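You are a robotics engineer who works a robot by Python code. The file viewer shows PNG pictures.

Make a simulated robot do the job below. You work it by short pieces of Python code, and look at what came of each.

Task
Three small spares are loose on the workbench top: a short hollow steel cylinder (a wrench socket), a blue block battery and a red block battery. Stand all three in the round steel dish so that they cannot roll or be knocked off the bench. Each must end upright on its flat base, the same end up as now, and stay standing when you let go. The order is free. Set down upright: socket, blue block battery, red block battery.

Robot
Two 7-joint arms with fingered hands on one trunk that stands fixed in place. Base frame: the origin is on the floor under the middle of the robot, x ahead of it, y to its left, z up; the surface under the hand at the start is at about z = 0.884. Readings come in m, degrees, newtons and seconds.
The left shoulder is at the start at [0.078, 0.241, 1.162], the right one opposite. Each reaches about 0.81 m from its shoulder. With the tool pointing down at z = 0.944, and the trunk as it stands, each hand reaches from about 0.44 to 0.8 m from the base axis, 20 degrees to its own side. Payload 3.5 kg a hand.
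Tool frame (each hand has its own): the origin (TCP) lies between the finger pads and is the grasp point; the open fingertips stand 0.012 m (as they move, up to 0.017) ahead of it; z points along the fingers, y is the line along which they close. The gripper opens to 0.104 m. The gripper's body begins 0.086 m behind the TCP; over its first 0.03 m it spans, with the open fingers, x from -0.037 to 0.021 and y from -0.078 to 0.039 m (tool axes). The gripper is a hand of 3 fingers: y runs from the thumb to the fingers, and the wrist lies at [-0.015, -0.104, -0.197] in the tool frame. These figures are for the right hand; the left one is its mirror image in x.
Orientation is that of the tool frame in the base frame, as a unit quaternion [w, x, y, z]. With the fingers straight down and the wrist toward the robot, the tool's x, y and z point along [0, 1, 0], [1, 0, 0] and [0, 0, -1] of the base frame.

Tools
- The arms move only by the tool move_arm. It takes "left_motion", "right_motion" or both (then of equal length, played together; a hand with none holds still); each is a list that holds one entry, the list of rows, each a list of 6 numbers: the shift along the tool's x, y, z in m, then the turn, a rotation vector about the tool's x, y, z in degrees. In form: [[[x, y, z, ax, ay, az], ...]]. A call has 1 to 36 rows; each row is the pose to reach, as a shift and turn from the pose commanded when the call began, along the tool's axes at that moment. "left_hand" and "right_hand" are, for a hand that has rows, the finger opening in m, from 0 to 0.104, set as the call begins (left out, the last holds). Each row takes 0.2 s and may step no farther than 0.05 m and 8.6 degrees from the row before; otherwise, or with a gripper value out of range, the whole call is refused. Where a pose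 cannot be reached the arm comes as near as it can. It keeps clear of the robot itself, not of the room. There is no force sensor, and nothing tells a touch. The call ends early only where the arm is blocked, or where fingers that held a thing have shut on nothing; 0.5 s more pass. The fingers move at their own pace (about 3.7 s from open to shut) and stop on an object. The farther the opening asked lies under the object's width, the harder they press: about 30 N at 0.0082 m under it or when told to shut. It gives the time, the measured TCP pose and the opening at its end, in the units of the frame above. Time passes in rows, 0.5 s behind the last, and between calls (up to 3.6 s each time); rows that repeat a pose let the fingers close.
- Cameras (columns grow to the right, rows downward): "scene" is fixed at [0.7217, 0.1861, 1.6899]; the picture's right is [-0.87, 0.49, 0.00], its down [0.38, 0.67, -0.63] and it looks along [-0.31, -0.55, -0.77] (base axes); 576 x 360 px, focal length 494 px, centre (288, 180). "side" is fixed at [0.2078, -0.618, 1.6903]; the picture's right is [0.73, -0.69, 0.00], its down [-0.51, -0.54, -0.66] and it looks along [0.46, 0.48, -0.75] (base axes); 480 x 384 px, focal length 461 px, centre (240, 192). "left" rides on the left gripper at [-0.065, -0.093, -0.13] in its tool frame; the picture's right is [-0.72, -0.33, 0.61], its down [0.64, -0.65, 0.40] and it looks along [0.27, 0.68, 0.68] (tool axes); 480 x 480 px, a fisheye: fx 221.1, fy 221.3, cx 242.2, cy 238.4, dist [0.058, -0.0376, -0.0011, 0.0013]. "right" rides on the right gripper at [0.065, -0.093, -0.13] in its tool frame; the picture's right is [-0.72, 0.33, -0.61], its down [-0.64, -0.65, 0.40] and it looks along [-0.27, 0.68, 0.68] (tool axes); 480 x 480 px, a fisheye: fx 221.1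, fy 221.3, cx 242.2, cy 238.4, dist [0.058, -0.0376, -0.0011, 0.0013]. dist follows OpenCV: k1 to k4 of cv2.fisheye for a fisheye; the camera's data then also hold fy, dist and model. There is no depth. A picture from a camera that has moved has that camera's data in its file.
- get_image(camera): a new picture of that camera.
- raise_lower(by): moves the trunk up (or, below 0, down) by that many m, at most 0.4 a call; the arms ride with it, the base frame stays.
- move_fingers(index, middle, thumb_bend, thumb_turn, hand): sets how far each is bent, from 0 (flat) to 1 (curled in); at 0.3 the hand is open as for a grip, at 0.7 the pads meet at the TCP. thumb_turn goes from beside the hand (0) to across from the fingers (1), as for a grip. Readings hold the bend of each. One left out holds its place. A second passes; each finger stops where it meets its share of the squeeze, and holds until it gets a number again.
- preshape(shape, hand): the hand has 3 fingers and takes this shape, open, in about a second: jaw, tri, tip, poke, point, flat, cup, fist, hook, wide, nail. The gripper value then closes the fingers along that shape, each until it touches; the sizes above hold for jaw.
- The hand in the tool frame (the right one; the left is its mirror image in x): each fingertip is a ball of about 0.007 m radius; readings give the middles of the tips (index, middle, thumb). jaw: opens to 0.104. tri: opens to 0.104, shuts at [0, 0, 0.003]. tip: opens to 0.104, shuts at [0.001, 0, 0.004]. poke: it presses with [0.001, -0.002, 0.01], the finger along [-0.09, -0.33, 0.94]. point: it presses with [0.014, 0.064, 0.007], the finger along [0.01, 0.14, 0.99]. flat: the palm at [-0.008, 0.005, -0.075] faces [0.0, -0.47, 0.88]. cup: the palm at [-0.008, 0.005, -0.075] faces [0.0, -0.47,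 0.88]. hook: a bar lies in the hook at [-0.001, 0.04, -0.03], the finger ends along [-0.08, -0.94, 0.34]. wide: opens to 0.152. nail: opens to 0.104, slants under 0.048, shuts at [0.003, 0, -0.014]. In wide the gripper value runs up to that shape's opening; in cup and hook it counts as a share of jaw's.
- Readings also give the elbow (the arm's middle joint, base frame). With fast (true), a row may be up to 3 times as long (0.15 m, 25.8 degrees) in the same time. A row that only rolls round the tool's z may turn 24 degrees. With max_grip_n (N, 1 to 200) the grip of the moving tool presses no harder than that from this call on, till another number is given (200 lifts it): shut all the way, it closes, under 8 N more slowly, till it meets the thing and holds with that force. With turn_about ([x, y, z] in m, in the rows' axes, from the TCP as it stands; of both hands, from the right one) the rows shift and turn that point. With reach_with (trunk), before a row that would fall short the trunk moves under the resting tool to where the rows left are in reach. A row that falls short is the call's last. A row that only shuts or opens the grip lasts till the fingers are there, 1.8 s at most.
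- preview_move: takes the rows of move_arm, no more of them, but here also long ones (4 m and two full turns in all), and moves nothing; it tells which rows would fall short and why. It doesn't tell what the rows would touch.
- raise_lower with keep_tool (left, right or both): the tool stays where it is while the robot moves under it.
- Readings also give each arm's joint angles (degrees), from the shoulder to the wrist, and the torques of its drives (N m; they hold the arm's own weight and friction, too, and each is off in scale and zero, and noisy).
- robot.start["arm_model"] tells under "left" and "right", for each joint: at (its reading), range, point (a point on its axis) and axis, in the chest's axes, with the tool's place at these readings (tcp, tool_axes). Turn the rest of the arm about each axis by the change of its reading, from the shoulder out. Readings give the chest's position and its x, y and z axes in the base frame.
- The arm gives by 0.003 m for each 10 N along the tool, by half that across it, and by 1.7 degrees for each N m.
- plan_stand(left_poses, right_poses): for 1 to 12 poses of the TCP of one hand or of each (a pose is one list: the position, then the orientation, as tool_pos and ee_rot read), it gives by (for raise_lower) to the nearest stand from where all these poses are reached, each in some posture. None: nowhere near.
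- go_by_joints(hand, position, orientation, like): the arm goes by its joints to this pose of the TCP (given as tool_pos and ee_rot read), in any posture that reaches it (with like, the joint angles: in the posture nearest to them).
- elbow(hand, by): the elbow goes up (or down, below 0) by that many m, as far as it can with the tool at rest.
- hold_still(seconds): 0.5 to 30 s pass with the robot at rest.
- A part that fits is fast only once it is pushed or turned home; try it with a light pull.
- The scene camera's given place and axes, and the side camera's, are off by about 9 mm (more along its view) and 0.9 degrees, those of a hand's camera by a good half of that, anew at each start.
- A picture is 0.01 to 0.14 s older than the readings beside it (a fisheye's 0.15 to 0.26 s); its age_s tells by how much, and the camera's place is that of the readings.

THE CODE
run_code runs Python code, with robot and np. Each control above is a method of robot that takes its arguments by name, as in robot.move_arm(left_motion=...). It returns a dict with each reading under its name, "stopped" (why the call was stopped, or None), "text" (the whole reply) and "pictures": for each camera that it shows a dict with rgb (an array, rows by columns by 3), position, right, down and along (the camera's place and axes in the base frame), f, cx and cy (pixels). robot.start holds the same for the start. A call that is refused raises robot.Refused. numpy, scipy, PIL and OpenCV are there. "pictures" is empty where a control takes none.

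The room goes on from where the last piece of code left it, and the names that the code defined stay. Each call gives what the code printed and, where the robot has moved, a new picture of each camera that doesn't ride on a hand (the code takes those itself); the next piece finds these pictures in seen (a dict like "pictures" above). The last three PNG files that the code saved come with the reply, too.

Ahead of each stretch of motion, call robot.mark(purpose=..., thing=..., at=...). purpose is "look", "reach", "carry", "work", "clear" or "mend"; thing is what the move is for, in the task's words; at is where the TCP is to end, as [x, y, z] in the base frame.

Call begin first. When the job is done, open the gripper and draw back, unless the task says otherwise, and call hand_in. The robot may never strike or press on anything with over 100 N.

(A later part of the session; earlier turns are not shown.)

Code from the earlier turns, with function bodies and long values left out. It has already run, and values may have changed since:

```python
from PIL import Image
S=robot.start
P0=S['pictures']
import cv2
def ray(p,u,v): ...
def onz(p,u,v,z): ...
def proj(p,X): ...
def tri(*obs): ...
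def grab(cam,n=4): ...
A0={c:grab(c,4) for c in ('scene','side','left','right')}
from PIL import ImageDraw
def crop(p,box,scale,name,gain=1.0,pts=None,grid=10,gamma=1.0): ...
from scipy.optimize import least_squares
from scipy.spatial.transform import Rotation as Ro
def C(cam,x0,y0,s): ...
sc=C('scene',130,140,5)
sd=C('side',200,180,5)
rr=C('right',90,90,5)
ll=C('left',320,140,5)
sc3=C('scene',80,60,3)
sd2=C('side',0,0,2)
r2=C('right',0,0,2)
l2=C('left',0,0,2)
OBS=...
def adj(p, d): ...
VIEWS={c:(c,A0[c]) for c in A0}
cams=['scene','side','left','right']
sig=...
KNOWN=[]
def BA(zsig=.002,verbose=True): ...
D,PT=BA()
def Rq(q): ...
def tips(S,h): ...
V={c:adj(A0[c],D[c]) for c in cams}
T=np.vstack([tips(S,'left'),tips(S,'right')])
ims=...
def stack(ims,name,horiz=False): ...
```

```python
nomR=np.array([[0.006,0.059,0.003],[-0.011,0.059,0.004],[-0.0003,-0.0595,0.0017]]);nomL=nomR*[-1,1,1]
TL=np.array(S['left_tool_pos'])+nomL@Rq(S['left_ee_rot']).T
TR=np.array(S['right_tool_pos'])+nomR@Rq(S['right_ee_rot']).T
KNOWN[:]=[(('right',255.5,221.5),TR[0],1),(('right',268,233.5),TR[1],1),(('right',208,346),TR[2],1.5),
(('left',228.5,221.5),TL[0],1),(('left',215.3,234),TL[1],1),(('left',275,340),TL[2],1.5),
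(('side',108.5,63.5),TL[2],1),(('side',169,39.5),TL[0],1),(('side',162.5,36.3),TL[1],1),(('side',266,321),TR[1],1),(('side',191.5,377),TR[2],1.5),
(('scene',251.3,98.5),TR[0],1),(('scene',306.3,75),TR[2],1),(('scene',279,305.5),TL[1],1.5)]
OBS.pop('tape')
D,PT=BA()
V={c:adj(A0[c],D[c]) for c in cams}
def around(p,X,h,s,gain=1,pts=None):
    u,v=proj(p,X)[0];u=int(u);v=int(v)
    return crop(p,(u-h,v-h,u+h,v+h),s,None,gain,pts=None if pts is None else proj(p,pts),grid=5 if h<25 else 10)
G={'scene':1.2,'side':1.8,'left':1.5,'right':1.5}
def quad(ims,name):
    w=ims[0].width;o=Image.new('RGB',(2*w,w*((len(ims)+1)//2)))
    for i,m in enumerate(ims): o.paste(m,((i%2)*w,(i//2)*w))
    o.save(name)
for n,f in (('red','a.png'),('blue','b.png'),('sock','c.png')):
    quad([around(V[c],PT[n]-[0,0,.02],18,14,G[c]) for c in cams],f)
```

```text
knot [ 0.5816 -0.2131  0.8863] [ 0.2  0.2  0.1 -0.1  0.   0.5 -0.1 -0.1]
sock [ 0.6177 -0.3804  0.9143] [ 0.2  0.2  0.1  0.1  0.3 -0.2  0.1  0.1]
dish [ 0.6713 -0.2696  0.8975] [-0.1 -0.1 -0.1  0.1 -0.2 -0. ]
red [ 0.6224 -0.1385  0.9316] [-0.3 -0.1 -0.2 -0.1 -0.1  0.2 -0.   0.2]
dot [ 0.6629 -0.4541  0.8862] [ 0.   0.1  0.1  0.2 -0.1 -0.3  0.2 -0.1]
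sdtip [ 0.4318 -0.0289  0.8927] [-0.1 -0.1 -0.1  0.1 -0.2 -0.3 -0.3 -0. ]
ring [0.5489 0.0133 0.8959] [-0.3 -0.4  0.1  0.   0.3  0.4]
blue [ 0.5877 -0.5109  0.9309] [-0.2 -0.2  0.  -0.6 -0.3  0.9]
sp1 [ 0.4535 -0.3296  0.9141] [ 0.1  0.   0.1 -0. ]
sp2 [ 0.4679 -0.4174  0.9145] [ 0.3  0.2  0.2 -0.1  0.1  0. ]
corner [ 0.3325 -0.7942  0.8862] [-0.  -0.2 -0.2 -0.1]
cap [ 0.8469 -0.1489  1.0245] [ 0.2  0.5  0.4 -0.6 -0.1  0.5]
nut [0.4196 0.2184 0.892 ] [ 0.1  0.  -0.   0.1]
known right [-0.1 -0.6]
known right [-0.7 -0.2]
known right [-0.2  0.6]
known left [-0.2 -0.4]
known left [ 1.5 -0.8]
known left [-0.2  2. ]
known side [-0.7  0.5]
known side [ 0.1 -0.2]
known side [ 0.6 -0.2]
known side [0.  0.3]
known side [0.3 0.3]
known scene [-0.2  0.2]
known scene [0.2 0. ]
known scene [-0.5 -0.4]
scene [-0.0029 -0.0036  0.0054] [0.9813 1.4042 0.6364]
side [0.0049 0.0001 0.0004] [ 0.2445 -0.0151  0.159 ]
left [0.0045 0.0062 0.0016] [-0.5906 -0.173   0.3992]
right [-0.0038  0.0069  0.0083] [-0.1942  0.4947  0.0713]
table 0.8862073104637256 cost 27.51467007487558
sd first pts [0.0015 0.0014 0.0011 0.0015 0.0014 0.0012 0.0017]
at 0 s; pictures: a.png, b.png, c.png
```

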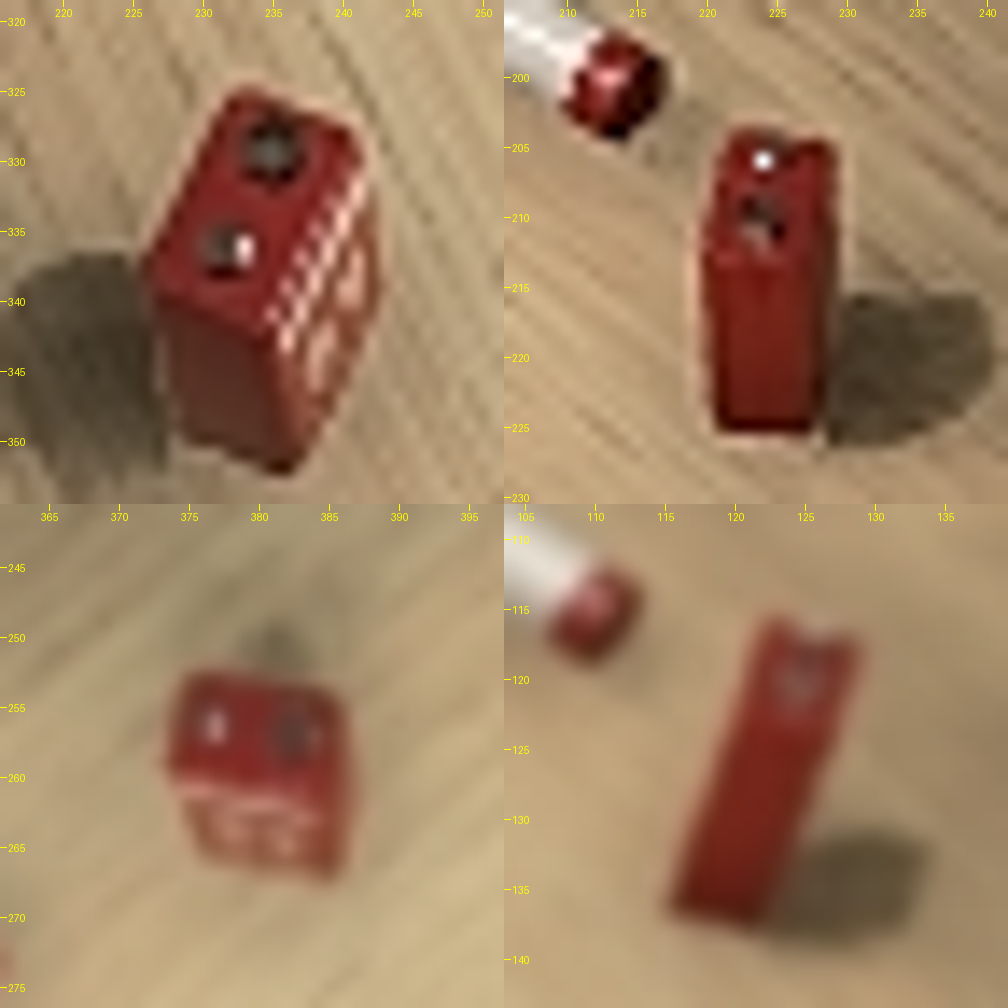

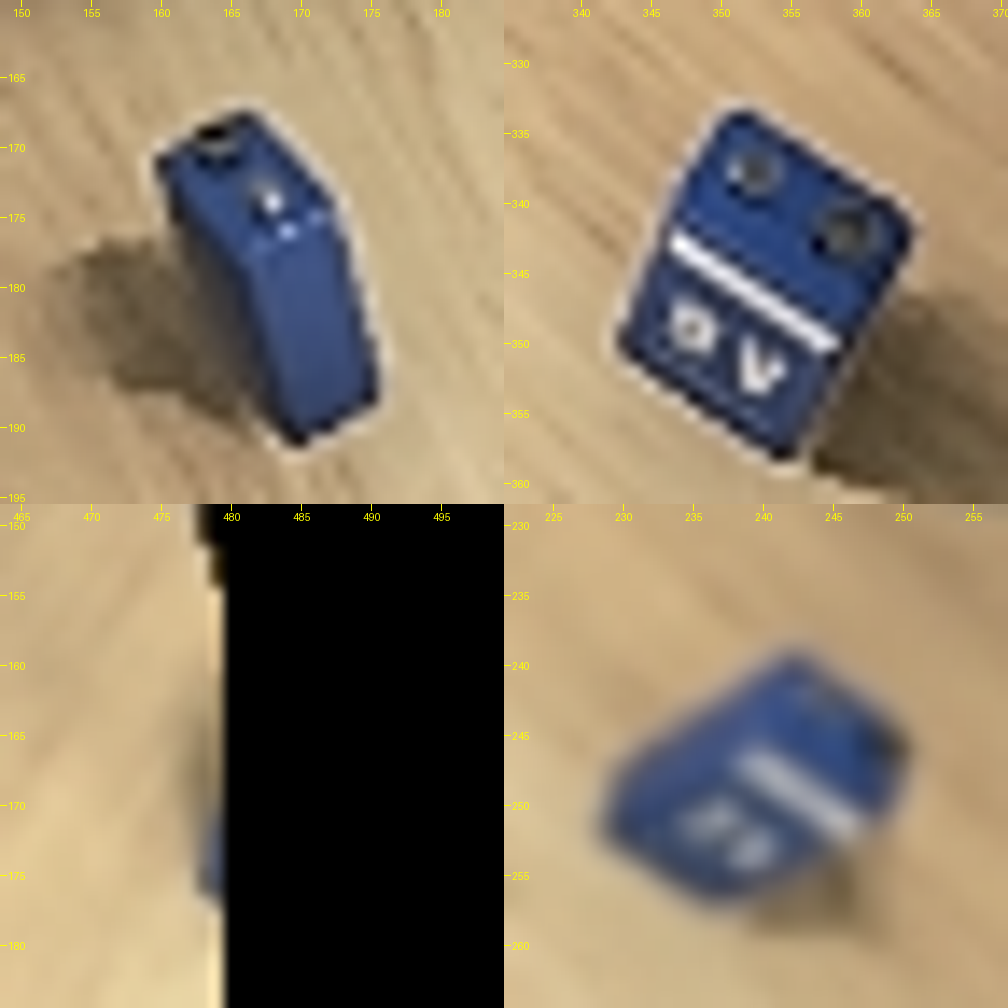

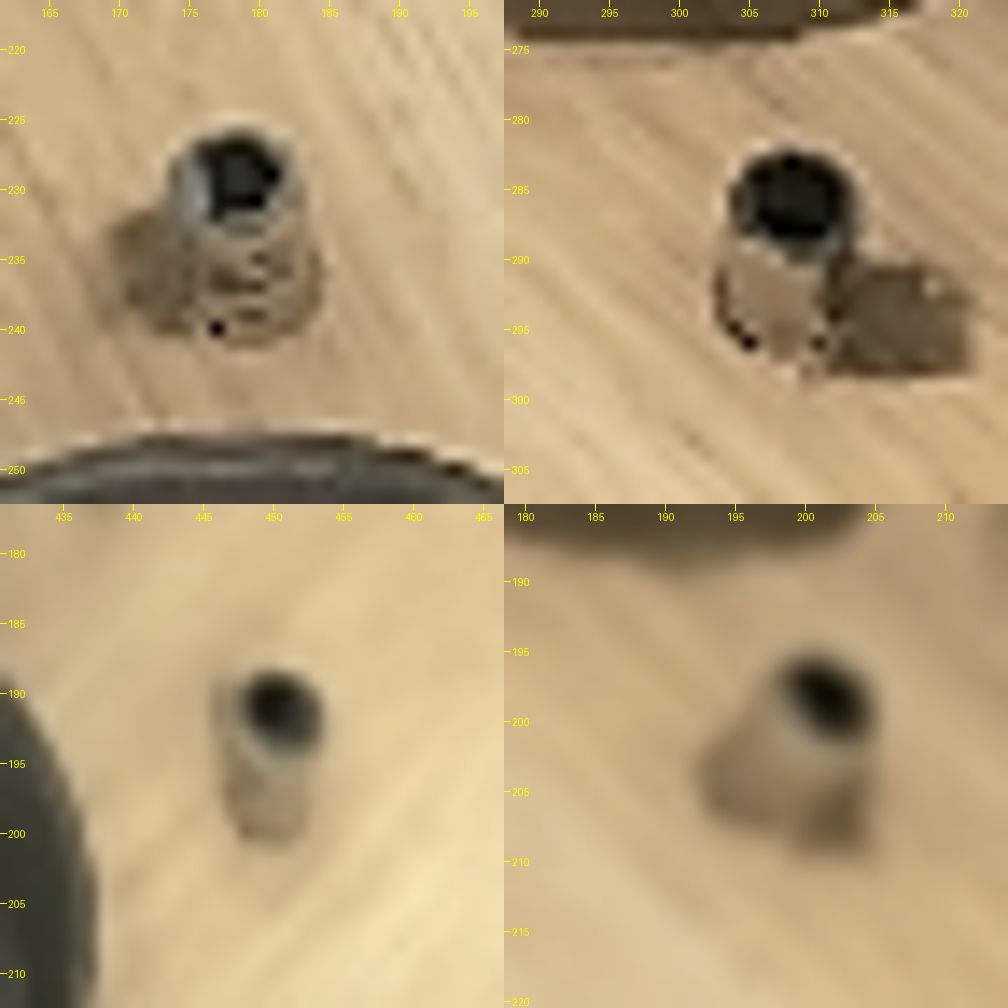

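```python
ZT=0.886
def boxpts(x,y,yaw,L,W,H,z0=None):
    z0=ZT if z0 is None else z0
    a=np.array([np.cos(yaw),np.sin(yaw),0]);b=np.array([-np.sin(yaw),np.cos(yaw),0])
    return np.array([[x,y,z0+k*H]+i*a*L/2+j*b*W/2 for k in (0,1) for i,j in((1,1),(1,-1),(-1,-1),(-1,1))])
def fitbox(obs,x0):
    def f(x):
        B=boxpts(*x);r=[]
        for p,pts in obs:
            q=proj(p,B)
            for t in pts:
                e=q-t;r.append(e[np.argmin((e**2).sum(1))])
        return np.ravel(r)
    s=least_squares(f,x0,x_scale=[.001,.001,.1,.001,.001,.001]);print(s.x,np.degrees(s.x[2]),np.abs(s.fun).max());return s.x
RB=fitbox([(V['scene'],[(232.3,324.3),(241.5,327.5),(234.7,342.3),(225.3,338.8),(228.3,349.8),(236.5,353),(243,338.5)]),(V['side'],[(221.3,203.3),(229.5,204.5),(220.3,225.3),(228,225.8)]),(V['left'],[(374.3,252),(386.3,253.5),(373,260),(385.8,267.5),(375.7,265.8)])],[.6224,-.1385,.85,.026,.017,.045])
BB=fitbox([(V['scene'],[(166.3,166.8),(159.3,170.7),(166,178.3),(172.7,174.5),(169.5,191.8),(176,188)]),(V['side'],[(351,332.5),(364.3,341),(342.2,350.3),(354.8,359)]),(V['right'],[(242.3,238.5),(251,245.5),(227.7,252),(237,258)])],[.5877,-.5109,1.8,.026,.017,.045])
def circ(c,r,n=40): t=np.linspace(0,2*np.pi,n,endpoint=False);return np.array(c)+r*np.stack([np.cos(t),np.sin(t),0*t],1)
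def fitcirc(obs,x0):
    def f(x): return [np.linalg.norm(onz(V[c],u,v,x[2])[:2]-x[:2])-x[3] for c,u,v in obs]
    s=least_squares(f,x0);print(s.x,np.abs(s.fun).max());return s.x
rim=fitcirc([sd(245,268),sd(608,280),sd(420,124),sd(430,420),sd(300,378),sd(560,372),sc(260,540),sc(440,700),sc(350,877),sc(115,578),sc(380,590),ll(283,335),ll(590,340),ll(430,192),ll(440,477),rr(292,265),rr(588,365),rr(390,186),rr(510,437)],[.67,-.27,.93,.075])
flo=fitcirc([sd(400,189),sd(520,223),sd(572,295),sd(272,290),sd(310,215),sc(255,602),sc(140,643),sc(350,635),sc(415,730),ll(435,245),ll(315,360),ll(565,360),ll(365,265),rr(497,300),rr(533,365)],[.67,-.27,.89,.065])
pts=np.vstack([circ(rim[:3],rim[3]),circ(flo[:3],flo[3])])
quad([around(V[c],PT['dish']+[0,0,.01],50,5,G[c],pts) for c in cams],'a.png')
pts=np.vstack([circ(PT['sock'],.009,16),circ([*PT['sock'][:2],ZT],.009,16)])
quad([around(V[c],PT['sock']-[0,0,.02],18,14,G[c],pts) for c in cams],'b.png')
print('beaker',tri((V['side'],*sd2(674,355)[1:]),(V['left'],*ll(193,90)[1:])))
# shelf front edge: two planes
def plane(p,a,b):
    o,d1=ray(p,*a);_,d2=ray(p,*b);n=np.cross(d1,d2);return o,n/np.linalg.norm(n)
for p,a,b in [(V['scene'],(87,123),(198,357)),(V['side'],(283,0),(479,90)),(V['left'],(90,187),(260,15))]:
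    print(plane(p,a,b))
```

```text
[ 0.6225 -0.1384  0.6874  0.0258  0.0166  0.0443] 39.38778772621819 0.7079296565194397
[ 0.5871 -0.5117  1.7097  0.0258  0.0165  0.0432] 97.95765646983862 0.5999322297021195
[ 0.6711 -0.269   0.9264  0.0747] 0.002595916516727026
[ 0.6705 -0.2694  0.8989  0.0633] 0.0021712176971890595
beaker (array([ 0.8279, -0.2697,  0.9779]), [0.0003, 0.0003])
(array([0.7211, 0.1793, 1.688 ]), array([ 0.999 , -0.0048, -0.0436]))
(array([ 0.2115, -0.6213,  1.6899]), array([-0.5339,  0.0001, -0.8455]))
(array([ 0.4642, -0.0711,  1.4037]), array([-0.0795,  0.0332, -0.9963]))
at 0 s; pictures: a.png, b.png
```

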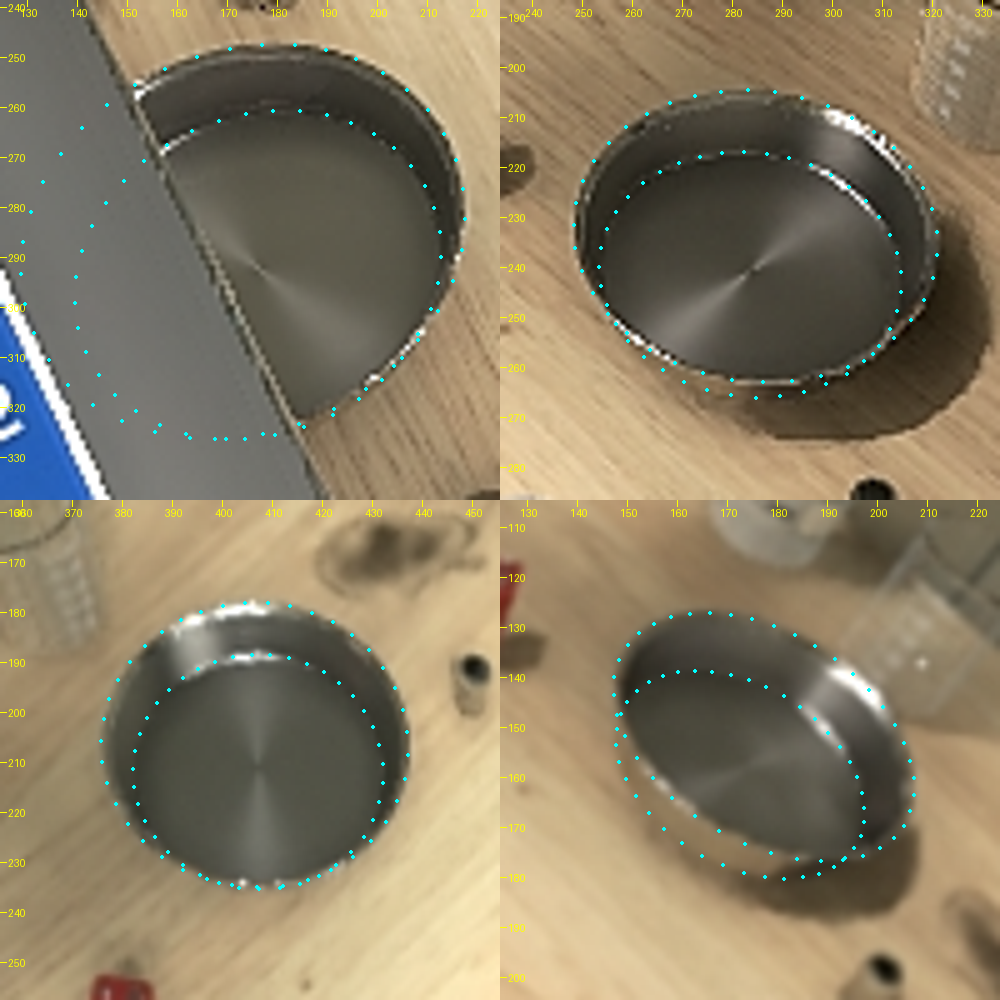

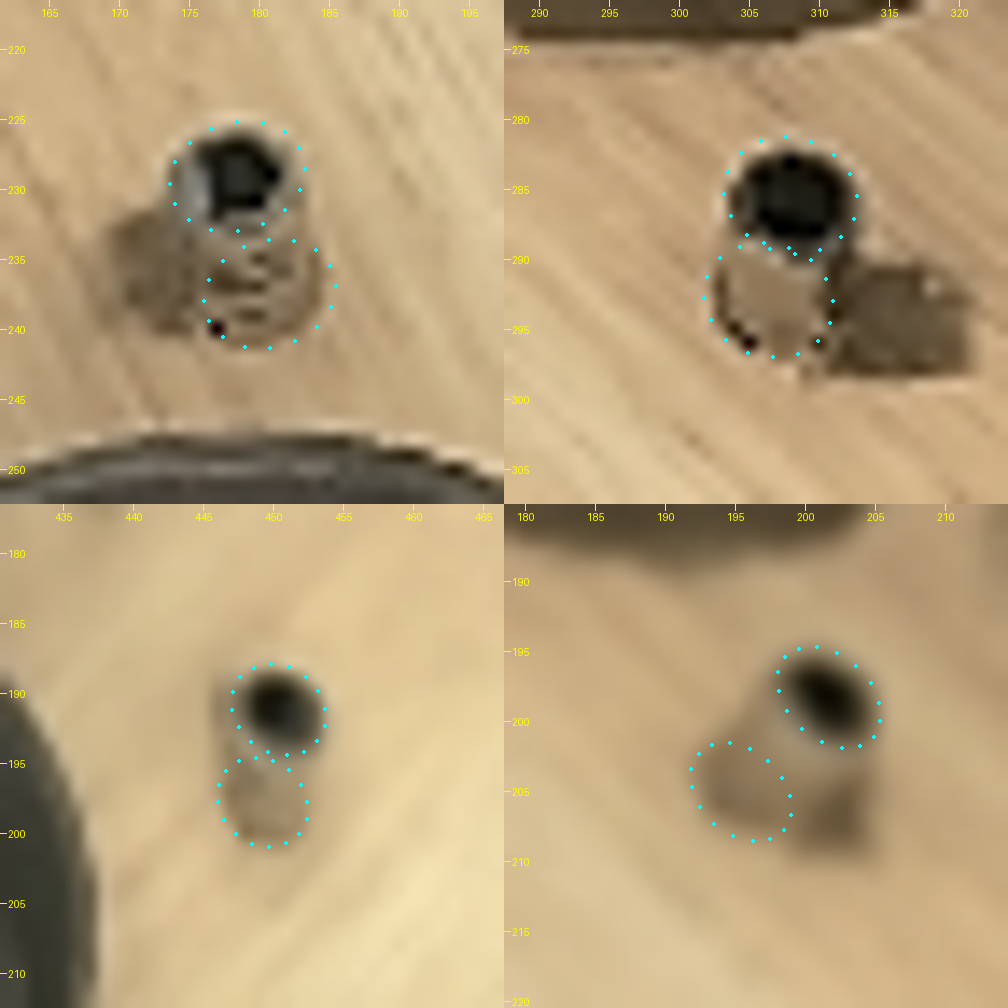

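```python
def Rdown(yaw):
    a=np.radians(yaw);y=np.array([np.cos(a),np.sin(a),0]);z=np.array([0,0,-1.]);return np.stack([np.cross(y,z),y,z],1)
cur={'p':np.array(S['right_tool_pos']),'R':Rq(S['right_ee_rot'])}
def rows_of(poses,c=None):
    c=c or cur
    return [[*map(float,c['R'].T@(np.array(p)-c['p'])),*map(float,np.degrees(Ro.from_matrix(c['R'].T@R).as_rotvec()))] for p,R in poses]
W=[((.618,-.378,.96),0),((.618,-.378,.91),0),((.618,-.378,.975),0),((.665,-.267,.975),0),((.665,-.267,.921),0),((.665,-.267,.975),0),
((.587,-.51,.975),8),((.587,-.51,.922),8),((.587,-.51,.99),8),((.673,-.302,.99),0),((.673,-.302,.933),0),((.673,-.302,.985),0),
((.624,-.137,.985),-51),((.624,-.137,.922),-51),((.624,-.137,.985),-51),((.673,-.232,.985),-10),((.673,-.232,.933),-10),((.673,-.232,1.0),-10),((.52,-.35,1.08),0)]
r=robot.preview_move(right_motion=[rows_of([(p,Rdown(y)) for p,y in W])]);print(r['text'])
M=S['arm_model']['right']
def fk(q,st=S):
    T=np.eye(4);pts=[]
    for i in range(7):
        p=np.array(M['point'][i]);a=np.array(M['axis'][i]);a=a/np.linalg.norm(a)
        pts.append(T[:3,:3]@p+T[:3,3])
        R=Ro.from_rotvec(a*np.radians(q[i]-M['at'][i])).as_matrix();J=np.eye(4);J[:3,:3]=R;J[:3,3]=p-R@p;T=T@J
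    Cx=np.array(st['chest axes']).T;c=np.array(st['chest position'])
    return c+Cx@(T[:3,:3]@M['tcp']+T[:3,3]),Cx@T[:3,:3]@np.array(M['tool_axes']).T,np.array(pts)@Cx.T+c
print(fk(M['at'])[:2])
def ik(p,R,q0):
    lo,hi=np.array(M['range']).T
    def f(q):
        a,B,_=fk(q);return np.concatenate([(a-p)*1000,np.degrees(Ro.from_matrix(B.T@R).as_rotvec())*3,(q-q0)*.02])
    s=least_squares(f,np.clip(q0,lo+.1,hi-.1),bounds=(lo,hi));return s.x,np.abs(s.fun[:6]).max()
q=np.array(M['at'])
for p,y in W:
    q,e=ik(np.array(p),Rdown(y),q);P=fk(q)[2];print(p,y,np.round(q),round(e,2),P[3],P[5])
```

```text
every row is in reach
right fingertips at the last pose, as now bent (base frame): [[0.577, -0.344, 1.077], [0.578, -0.361, 1.076], [0.46, -0.35, 1.078]]
(array([ 0.3694, -0.4313,  1.1228]), array([[-0.0021,  1.    , -0.0002],
       [ 1.    ,  0.0021, -0.0004],
       [-0.0004, -0.0002, -1.    ]]))
(0.618, -0.378, 0.96) 0 [ 56.  37. -13.  87.  38. -89.   9.] 0.02 [ 0.2754 -0.4179  1.0123] [ 0.5135 -0.3931  1.1573]
(0.618, -0.378, 0.91) 0 [ 50.  36. -13.  86.  37. -82.   8.] 0.0 [ 0.2599 -0.4153  0.9911] [ 0.5135 -0.3931  1.1073]
(0.618, -0.378, 0.975) 0 [ 58.  37. -13.  87.  38. -91.   9.] 0.0 [ 0.2804 -0.4181  1.0195] [ 0.5135 -0.3931  1.1723]
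(0.665, -0.267, 0.975) 0 [ 66.  23. -23.  79.  28. -90.  17.] 0.0 [ 0.3297 -0.3485  1.0287] [ 0.5605 -0.2821  1.1723]
(0.665, -0.267, 0.921) 0 [ 60.  23. -24.  79.  27. -84.  17.] 0.0 [ 0.3143 -0.349   1.0032] [ 0.5605 -0.2821  1.1183]
(0.665, -0.267, 0.975) 0 [ 66.  23. -23.  79.  28. -90.  17.] 0.0 [ 0.3297 -0.3486  1.0287] [ 0.5605 -0.2821  1.1723]
(0.587, -0.51, 0.975) 8 [ 57.  47.  -2.  71.  51. -88. -19.] 0.01 [ 0.2512 -0.4602  1.0416] [ 0.4857 -0.5395  1.1723]
(0.587, -0.51, 0.922) 8 [ 50.  45.   0.  71.  51. -82. -21.] 0.0 [ 0.2387 -0.4554  1.0179] [ 0.4857 -0.5395  1.1193]
(0.587, -0.51, 0.99) 8 [ 59.  47.  -2.  71.  51. -90. -19.] 0.0 [ 0.2555 -0.4607  1.049 ] [ 0.4857 -0.5395  1.1873]
(0.673, -0.302, 0.99) 0 [ 68.  23. -18.  75.  27. -91.  10.] 0.01 [ 0.3337 -0.3513  1.0389] [ 0.5685 -0.3171  1.1873]
(0.673, -0.302, 0.933) 0 [ 62.  23. -18.  75.  26. -84.  10.] 0.0 [ 0.3179 -0.3515  1.0105] [ 0.5685 -0.3171  1.1303]
(0.673, -0.302, 0.985) 0 [ 68.  23. -18.  75.  27. -90.  10.] 0.0 [ 0.3323 -0.3514  1.0362] [ 0.5685 -0.3171  1.1823]
(0.624, -0.137, 0.985) -51 [  86.   11.  -63.   73.   30. -115.   92.] 0.03 [ 0.3747 -0.2714  1.1024] [ 0.5465 -0.0653  1.1822]
(0.624, -0.137, 0.922) -51 [  80.   11.  -65.   73.   27. -109.   95.] 0.0 [ 0.3663 -0.2737  1.0702] [ 0.5465 -0.0653  1.1193]
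(0.624, -0.137, 0.985) -51 [  86.   11.  -63.   73.   30. -115.   92.] 0.0 [ 0.3748 -0.2714  1.1024] [ 0.5465 -0.0653  1.1822]
(0.673, -0.232, 0.985) -10 [ 83.  31. -57.  77.  43. -84.  46.] 0.01 [ 0.3438 -0.3748  1.0989] [ 0.5675 -0.2287  1.1823]
(0.673, -0.232, 0.933) -10 [ 78.  31. -59.  77.  40. -78.  47.] 0.0 [ 0.3362 -0.3763  1.0747] [ 0.5675 -0.2287  1.1303]
(0.673, -0.232, 1.0) -10 [ 85.  31. -57.  77.  44. -85.  45.] 0.0 [ 0.346  -0.3737  1.1063] [ 0.5675 -0.2287  1.1973]
(0.52, -0.35, 1.08) 0 [ 82.  66. -45. 111.  69. -91.  36.] 0.01 [ 0.22   -0.5083  1.1373] [ 0.4155 -0.3651  1.2773]
at 0 s; pictures: scene, side
```

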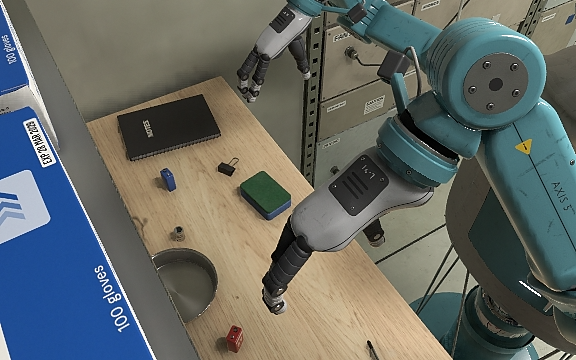

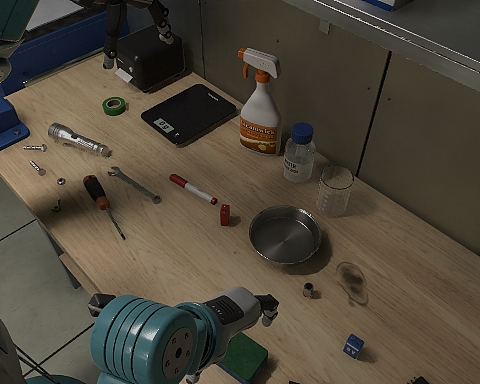

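```python
from scipy.spatial.transform import Slerp
from scipy.special import comb
LAST=S
def bez(ctrl,n,R1=None,rot=(0,1)):
    """n rows on a Bezier curve from the commanded pose, eased at both ends"""
    P=np.array([cur['p']]+[np.array(c,float) for c in ctrl]);k=len(P)-1
    t=np.linspace(0,1,400);B=sum(comb(k,i)*(t**i*(1-t)**(k-i))[:,None]*P[i] for i in range(k+1))
    s=np.r_[0,np.cumsum(np.linalg.norm(np.diff(B,axis=0),axis=1))]
    u=np.arange(1,n+1)/n;e=.75*(.5-.5*np.cos(np.pi*u))+.25*u
    pos=np.stack([np.interp(e*s[-1],s,B[:,j]) for j in range(3)],1)
    R1=cur['R'] if R1 is None else R1
    sl=Slerp([0,1],Ro.from_matrix([cur['R'],R1]))
    return [(p,sl(float(np.clip((x-rot[0])/(rot[1]-rot[0]),0,1))).as_matrix()) for p,x in zip(pos,e)]
def go(poses,hand=None,**kw):
    global LAST
    if hand is not None: kw['right_hand']=hand
    r=robot.move_arm(right_motion=[rows_of(poses)],**kw);LAST=r
    cur['p'],cur['R']=np.array(poses[-1][0],float),poses[-1][1]
    print('stopped',r['stopped'],'t',r['time_s'],'pos',r['right_tool_pos'],'err',np.array(r['right_tool_pos'])-cur['p'],'rot err',np.degrees(Ro.from_matrix(Rq(r['right_ee_rot'])@cur['R'].T).as_rotvec()))
    print(' width',r['right_width'],'tips',r['right_fingertips'],r['right_bend'],'q',r['right_joint angles'])
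    return r
robot.mark(purpose='reach',thing='socket',at=[.6175,-.378,.909])
r=go(bez([(.59,-.383,1.06),(.6175,-.378,.952)],11,Rdown(0)),hand=.046)
print(r['text'])
A1={c:grab(c,4) for c in ('scene','side','right')}
V1={c:adj(A1[c],D[c]) for c in A1}
pts=np.vstack([circ(PT['sock'],.0087,16),circ([*PT['sock'][:2],ZT],.0087,16),tips(r,'right'),circ(rim[:3],rim[3]),circ(flo[:3],flo[3]),[PT['dish'],PT['knot'],PT['dot']],boxpts(*RB),boxpts(*BB)])
crop(V1['right'],(0,0,480,480),2,'a.png',1.2,proj(V1['right'],pts),grid=20)
crop(V1['right'],(180,220,300,340),8,'b.png',1.3,proj(V1['right'],pts))
```

```text
stopped None t 2.7 pos [0.6173, -0.3777, 0.9515] err [-0.0002  0.0003 -0.0005] rot err [0.    0.    0.081]
 width 0.0444 tips [[0.0058, 0.0296, 0.0036], [-0.0116, 0.0297, 0.0033], [0.0001, -0.0314, 0.0033]] [0.52, 0.52, 0.55, 1.0] q [-47.9, 129.4, 36.2, 86.9, 89.9, -32.8, 37.7]
time_s: 2.7
left_tool_pos: [0.5616, -0.008, 1.279]
left_ee_rot: [0.0, 0.706, 0.708, 0.0]
left_width: 0.1038
left_shape: jaw
left_bend: [0.3, 0.3, 0.3, 0.97]
left_fingertips: [[-0.006, 0.0581, 0.0031], [0.0112, 0.0596, 0.0042], [-0.0008, -0.0584, 0.0017]]
left_joint angles: [117.2, -10.3, -38.9, 53.1, 37.1, -115.2, 41.7]
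left_joint torques: [9.83, 1.82, 2.79, 1.26, -0.18, 0.45, 0.04]
left_elbow: [0.3496, 0.1682, 1.2742]
right_tool_pos: [0.6173, -0.3777, 0.9515]
right_ee_rot: [0.0, 0.707, 0.708, 0.0]
right_width: 0.0444
right_shape: jaw
right_bend: [0.52, 0.52, 0.55, 1.0]
right_fingertips: [[0.0058, 0.0296, 0.0036], [-0.0116, 0.0297, 0.0033], [0.0001, -0.0314, 0.0033]]
right_joint angles: [-47.9, 129.4, 36.2, 86.9, 89.9, -32.8, 37.7]
right_joint torques: [8.74, 4.72, 6.27, -1.59, -0.11, 0.71, 0.1]
right_elbow: [0.2622, -0.463, 1.252]
right joints allow a turn about the tool's z of: [80.0, -60.0]
trunk travel left (down, up): [-0.259, 0.495]
chest position: [0.0568, 0.0006, 1.1665]
chest axes: [[0.9868, 0.0, -0.1617], [0.0, 1.0, 0.0], [0.1617, 0.0, 0.9868]]
at 3 s; pictures: scene, side, a.png, b.png
```

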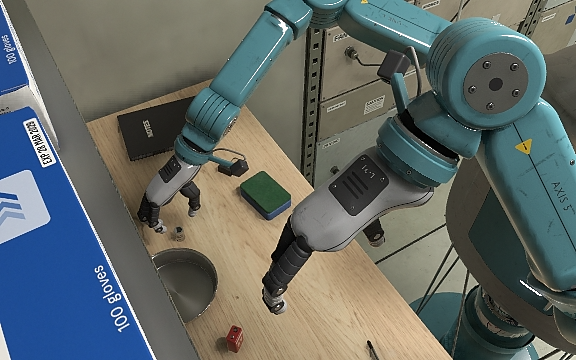

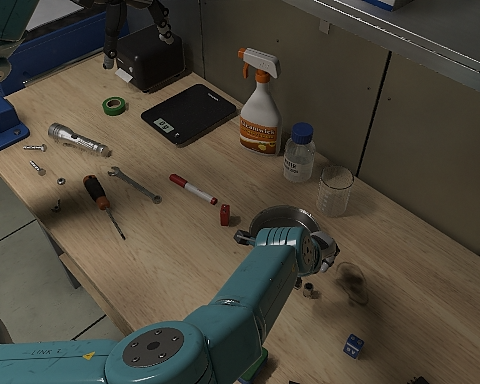

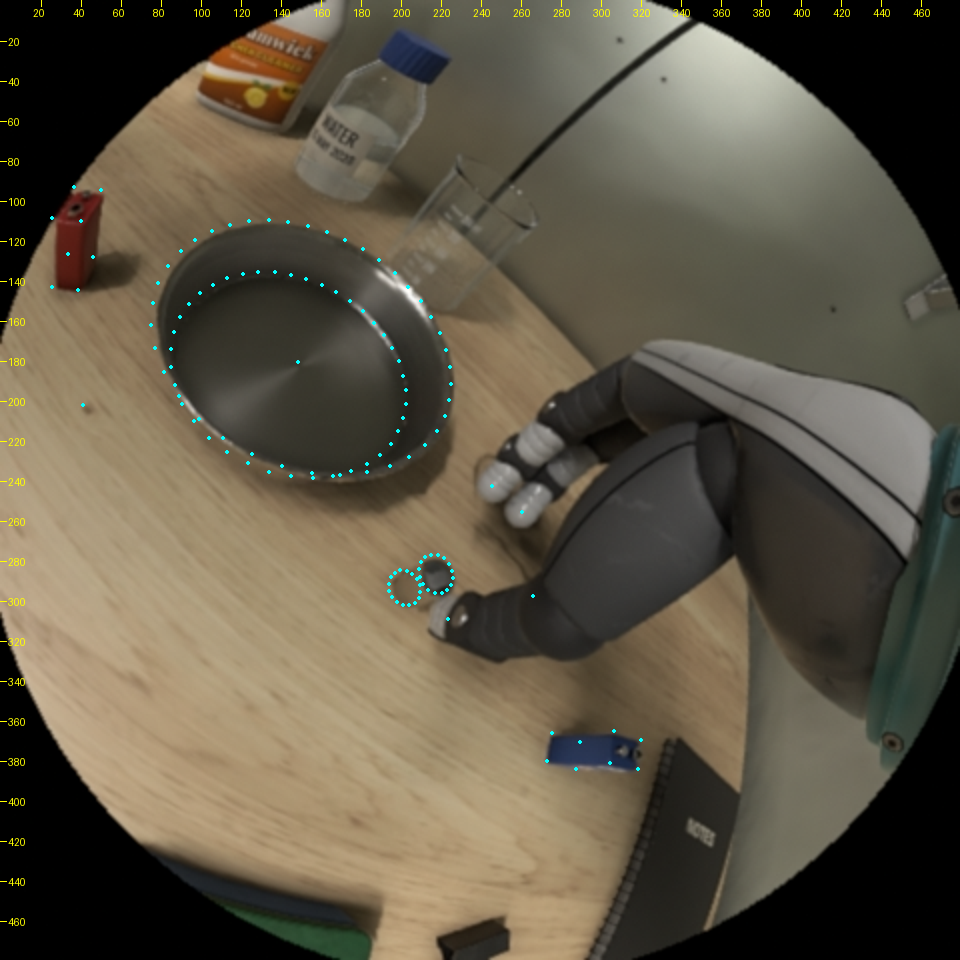

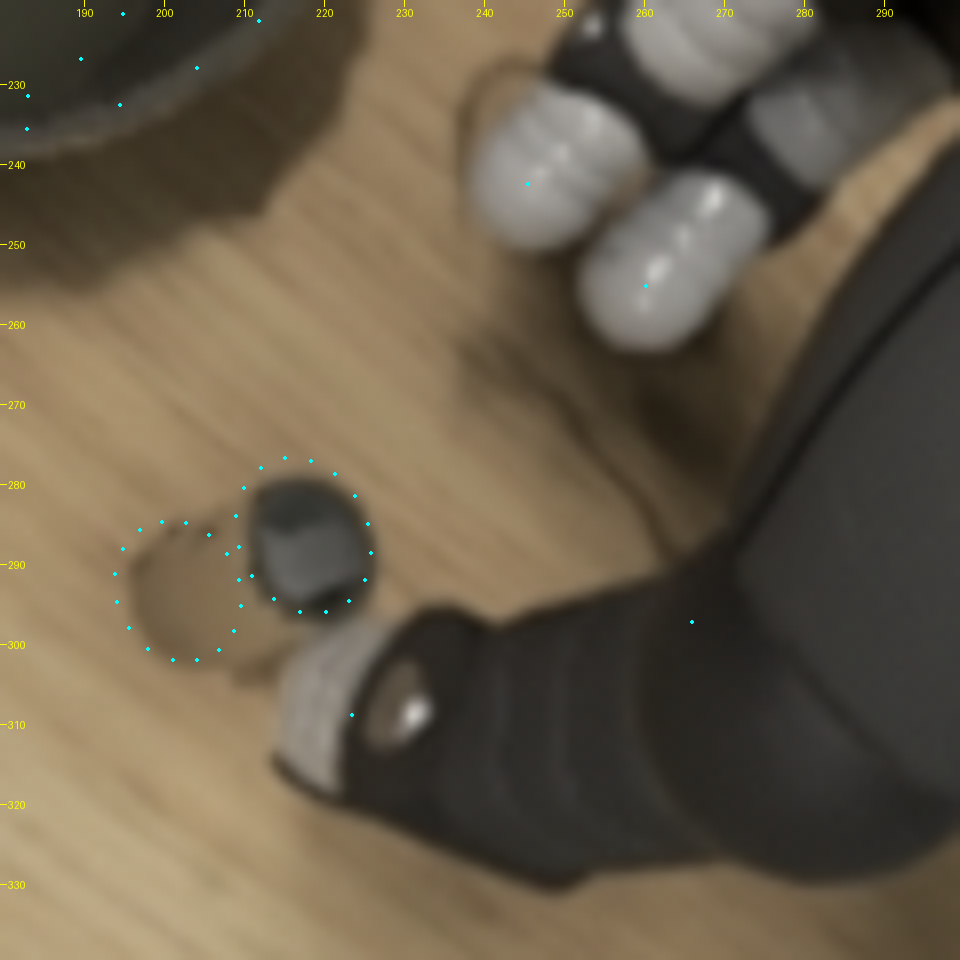

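```python
crop(V1['right'],(70,100,235,250),6,'a.png',2.0)
stack([crop(V1['right'],(15,85,75,215),8,None,1.6),crop(V1['right'],(265,350,330,400),8,None,1.8)],'b.png',True)
stack([crop(V1['scene'],(130,190,210,250),10,None,1.3,proj(V1['scene'],tips(r,'right'))),crop(V1['side'],(280,250,350,305),10,None,1.8,proj(V1['side'],tips(r,'right')))],'c.png')
```

```text
at 3 s; pictures: a.png, b.png, c.png
```

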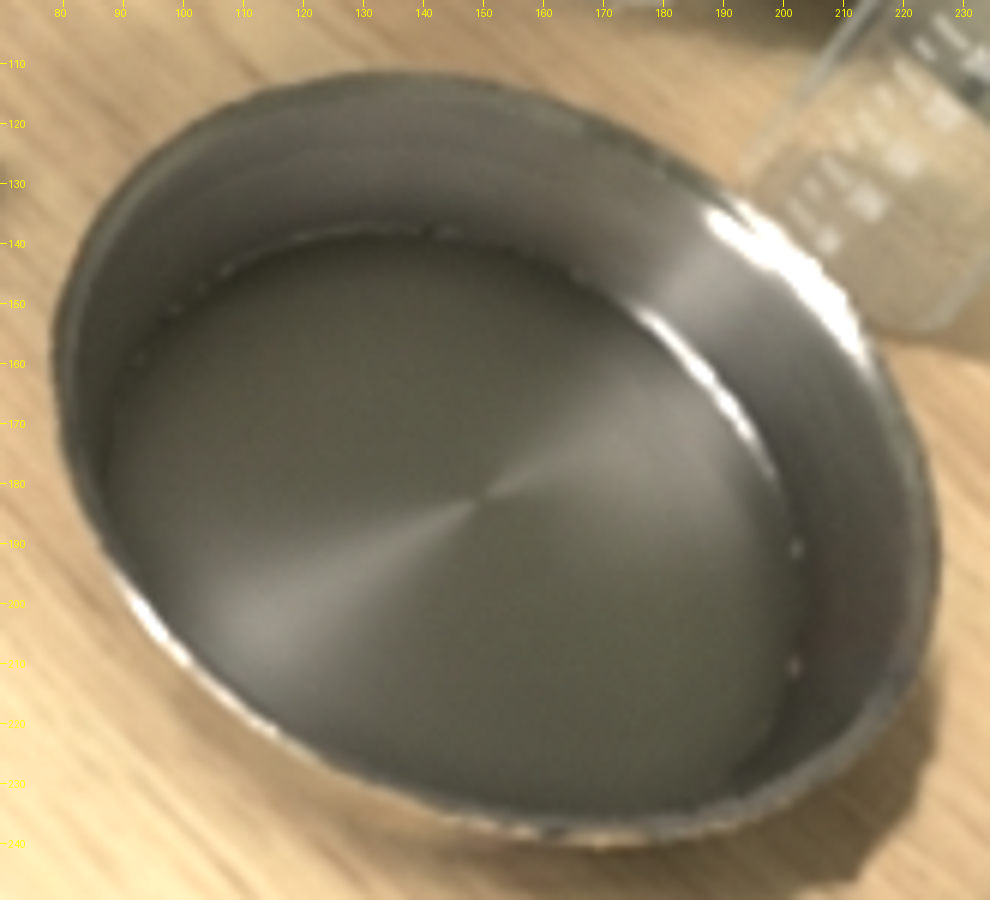

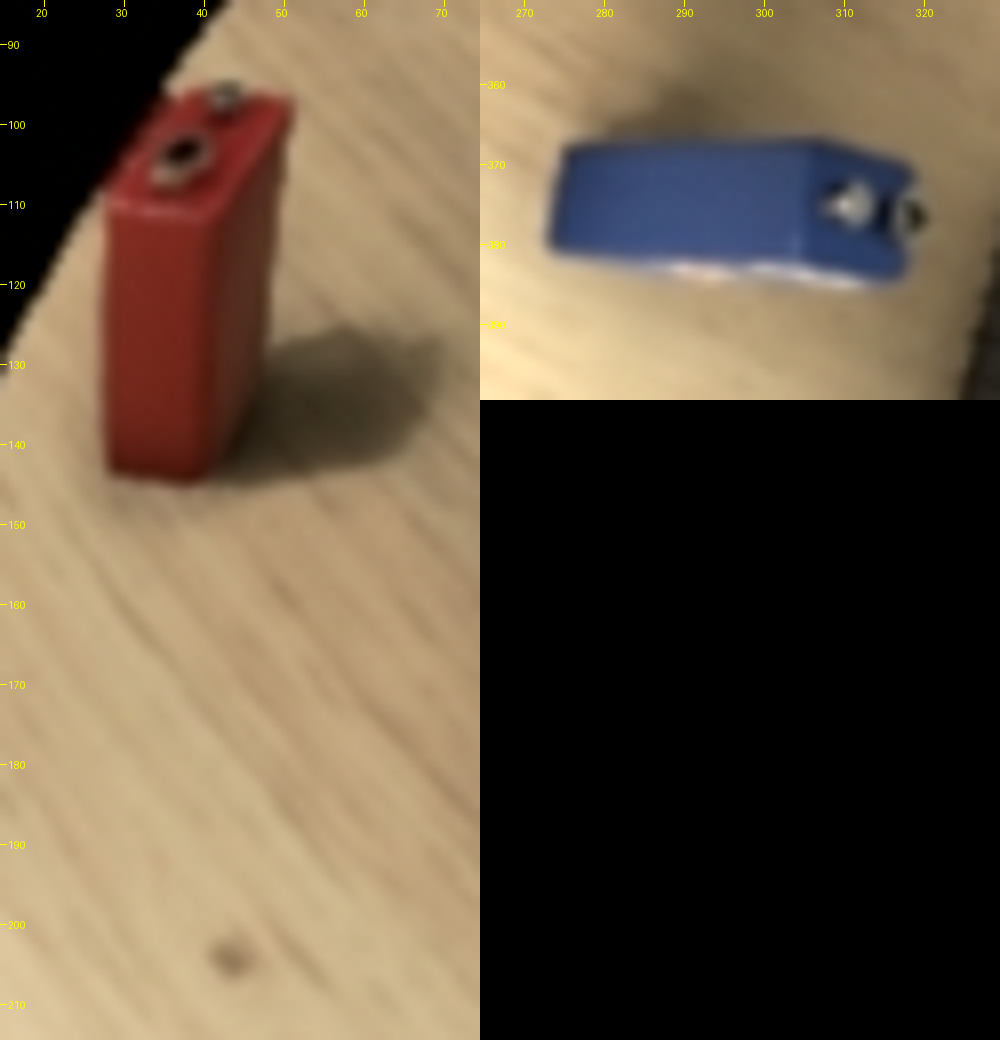

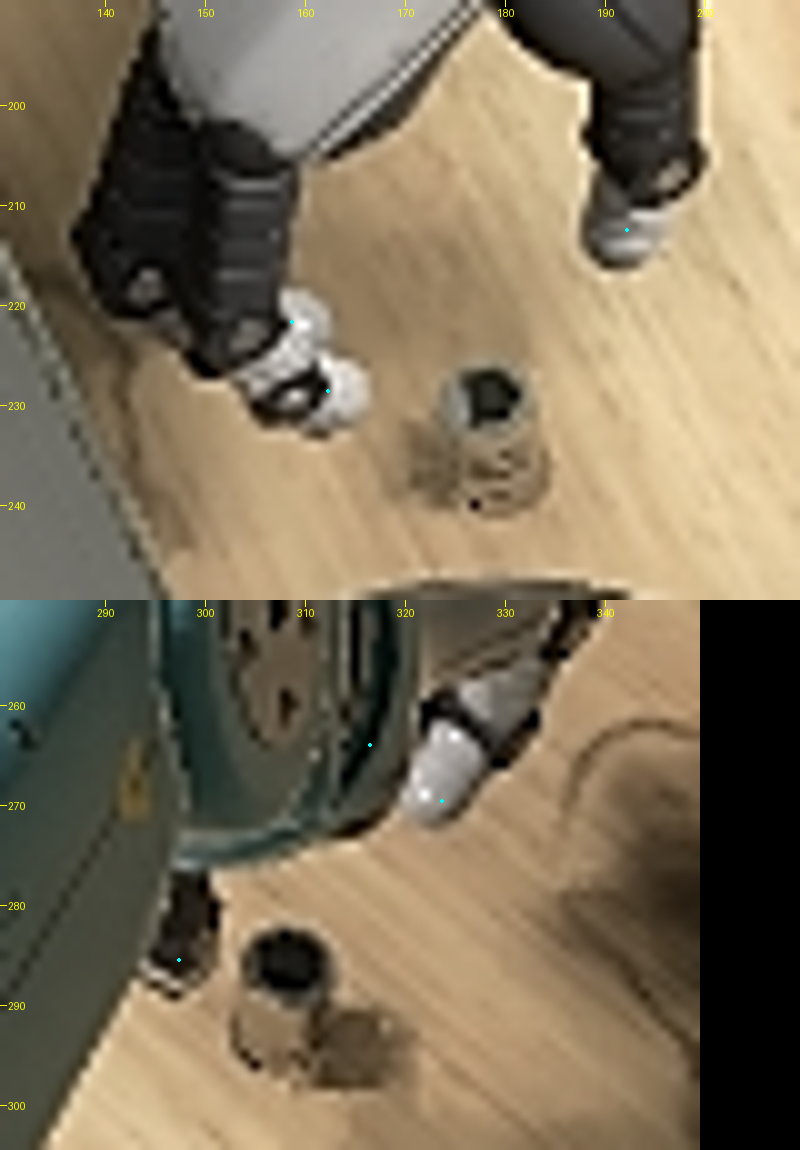

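```python
VIEWS['r1']=('right',A1['right'])
OBS['knot'][0].append(('r1',43.6,204.2));OBS['sock'][0].append(('r1',218.2,287.8));OBS['dish'][0].append(('r1',149.7,182.3))
OBS['red'][0].append(('r1',39.8,102.3));OBS['blue'][0].append(('r1',313,375.8))
T1=tips(r,'right')
KNOWN+= [(('r1',246,242.7),T1[0],1),(('r1',260,255.3),T1[1],1),(('scene',162.6,228.7),T1[0],.7),(('scene',191.6,212.5),T1[2],.7),(('side',323,268.7),T1[1],.7)]
D,PT=BA()
V={k:adj(p,D[c]) for k,(c,p) in VIEWS.items()}
ZT=PT['knot'][2]
robs=[(V['scene'],[(232.3,324.3),(241.5,327.5),(234.7,342.3),(225.3,338.8),(228.3,349.8),(236.5,353),(243,338.5)]),(V['side'],[(221.3,203.3),(229.5,204.5),(220.3,225.3),(228,225.8)]),(V['left'],[(374.3,252),(386.3,253.5),(373,260),(385.8,267.5),(375.7,265.8)]),(V['r1'],[(27.5,109.5),(41.5,111.5),(51.8,96.3),(38,94.8),(27.8,144),(40.3,145.6)])]
bobs=[(V['scene'],[(166.3,166.8),(159.3,170.7),(166,178.3),(172.7,174.5),(169.5,191.8),(176,188)]),(V['side'],[(351,332.5),(364.3,341),(342.2,350.3),(354.8,359)]),(V['right'],[(242.3,238.5),(251,245.5),(227.7,252),(237,258)]),(V['r1'],[(274.8,367),(272.3,381),(306.5,366.3),(304.3,382),(319.5,370.3),(317.7,384.8)])]
RB=fitbox(robs,RB);BB=fitbox(bobs,BB)
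print('floor above table',PT['dish'][2]-ZT)
```

```text
knot [ 0.5818 -0.2144  0.8849] [ 0.   0.1  0.3 -0.1  0.4  0.6 -0.1 -0.2 -0.4 -0.1]
sock [ 0.6174 -0.3818  0.9132] [ 0.2  0.2  0.   0.1  0.3 -0.1  0.2  0.1  0.1 -0.1]
dish [ 0.6715 -0.271   0.8963] [-0.1 -0.1 -0.1  0.  -0.1 -0.  -0.   0. ]
red [ 0.6232 -0.1395  0.9297] [-0.6  0.  -0.  -0.1  0.2  0.3 -0.   0.  -0.5 -0.1]
dot [ 0.6627 -0.456   0.8849] [-0.   0.2  0.1  0.2 -0.1 -0.3  0.2 -0. ]
sdtip [ 0.4319 -0.0289  0.8912] [-0.  -0.1 -0.1  0.  -0.2 -0.3 -0.2  0.1]
ring [0.5495 0.0132 0.8938] [-0.3 -0.3  0.1  0.1  0.4  0.4]
blue [ 0.586  -0.5129  0.9303] [ 0.2 -0.5 -0.2 -0.2 -0.3  1.5  0.1 -0.6]
sp1 [ 0.453  -0.33    0.9134] [ 0.2  0.1  0.2 -0. ]
sp2 [ 0.4672 -0.4184  0.9136] [ 0.4  0.2  0.3  0.1  0.1 -0.1]
corner [ 0.3299 -0.7984  0.8849] [-0.2 -0.5 -0.5 -0.1]
cap [ 0.8483 -0.1499  1.0226] [ 0.2  0.5  0.6 -0.7 -0.1  0.6]
nut [0.4202 0.2191 0.8898] [ 0.1  0.  -0.   0.1]
known right [-0.1 -0.3]
known right [-0.8  0. ]
known right [0.5 0.1]
known left [-0.3 -0.4]
known left [ 1.4 -0.8]
known left [-0.1  2. ]
known side [-1.   0.6]
known side [-0.4 -0.3]
known side [ 0.1 -0.3]
known side [ 0.1 -0.3]
known side [ 1.  -0.4]
known scene [-0.6  0.4]
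known scene [-0.3  0.1]
known scene [-0.2 -1.1]
known r1 [-0.4  0.2]
known r1 [0.2 0.2]
known scene [-0.2  0.2]
known scene [0.6 0.3]
known side [0.3 0.1]
scene [-0.0031 -0.0026  0.0044] [1.0501 1.4336 0.7926]
side [ 0.0032 -0.0018 -0.0015] [0.0641 0.1406 0.2505]
left [0.0043 0.0066 0.0018] [-0.4786 -0.0813  0.4218]
right [-0.0043  0.0055  0.0068] [-0.5458  0.6217 -0.0204]
table 0.8848589319075165 cost 34.83020402182278
sd first pts [0.001  0.0007 0.0007 0.001  0.0008 0.0007 0.0012]
[ 0.6233 -0.1394  0.6878  0.0255  0.0165  0.0442] 39.4093167787485 0.9562143680824988
[ 0.5858 -0.5135  1.7157  0.0256  0.0166  0.044 ] 98.30207856109935 0.6985939851890066
floor above table 0.011452718660336814
at 3 s; pictures: none, as the robot has not moved
```

```python
GS=np.array([.6174,-.3798,.9075])
robot.mark(purpose='reach',thing='socket',at=GS.tolist())
r=go(bez([GS],4))
r=go([(GS,cur['R'])],hand=0.0,max_grip_n=8)
def look(r,extra=None,n=3,gain=1.5):
    A={c:grab(c,n) for c in ('scene','side','right')};Vv={c:adj(A[c],D[c]) for c in A}
    pts=tips(r,'right') if extra is None else np.vstack([tips(r,'right'),extra])
    X=np.array(r['right_tool_pos'])-[0,0,.01]
    around(Vv['right'],X,60,8,gain,pts).save('a.png')
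    stack([around(Vv[c],X,30,10,G[c],pts) for c in ('scene','side')],'b.png',True)
    return A,Vv
def cyl(x,y,z0,n=12): return np.vstack([circ([x,y,z0],.0086,n),circ([x,y,z0+.0283],.0086,n)])
A2,V2=look(r,cyl(*PT['sock'][:2],ZT))
```

```text
stopped None t 3.9 pos [0.6154, -0.3783, 0.9082] err [-0.002   0.0015  0.0007] rot err [0.081 0.081 0.081]
 width 0.0444 tips [[0.0058, 0.0296, 0.0036], [-0.0116, 0.0297, 0.0033], [0.0001, -0.0314, 0.0033]] [0.52, 0.52, 0.55, 1.0] q [-53.3, 130.6, 34.5, 85.9, 84.5, -27.1, 43.1]
stopped None t 6.0 pos [0.6154, -0.3783, 0.9086] err [-0.002   0.0015  0.0011] rot err [0.    0.    0.081]
 width 0.01 tips [[0.0056, 0.0137, 0.0046], [-0.0103, 0.0121, 0.0037], [0.0008, -0.0141, 0.0034]] [0.66, 0.66, 0.65, 1.0] q [-53.3, 130.6, 34.5, 85.9, 84.5, -27.1, 43.1]
at 6 s; pictures: scene, side, a.png, b.png
```

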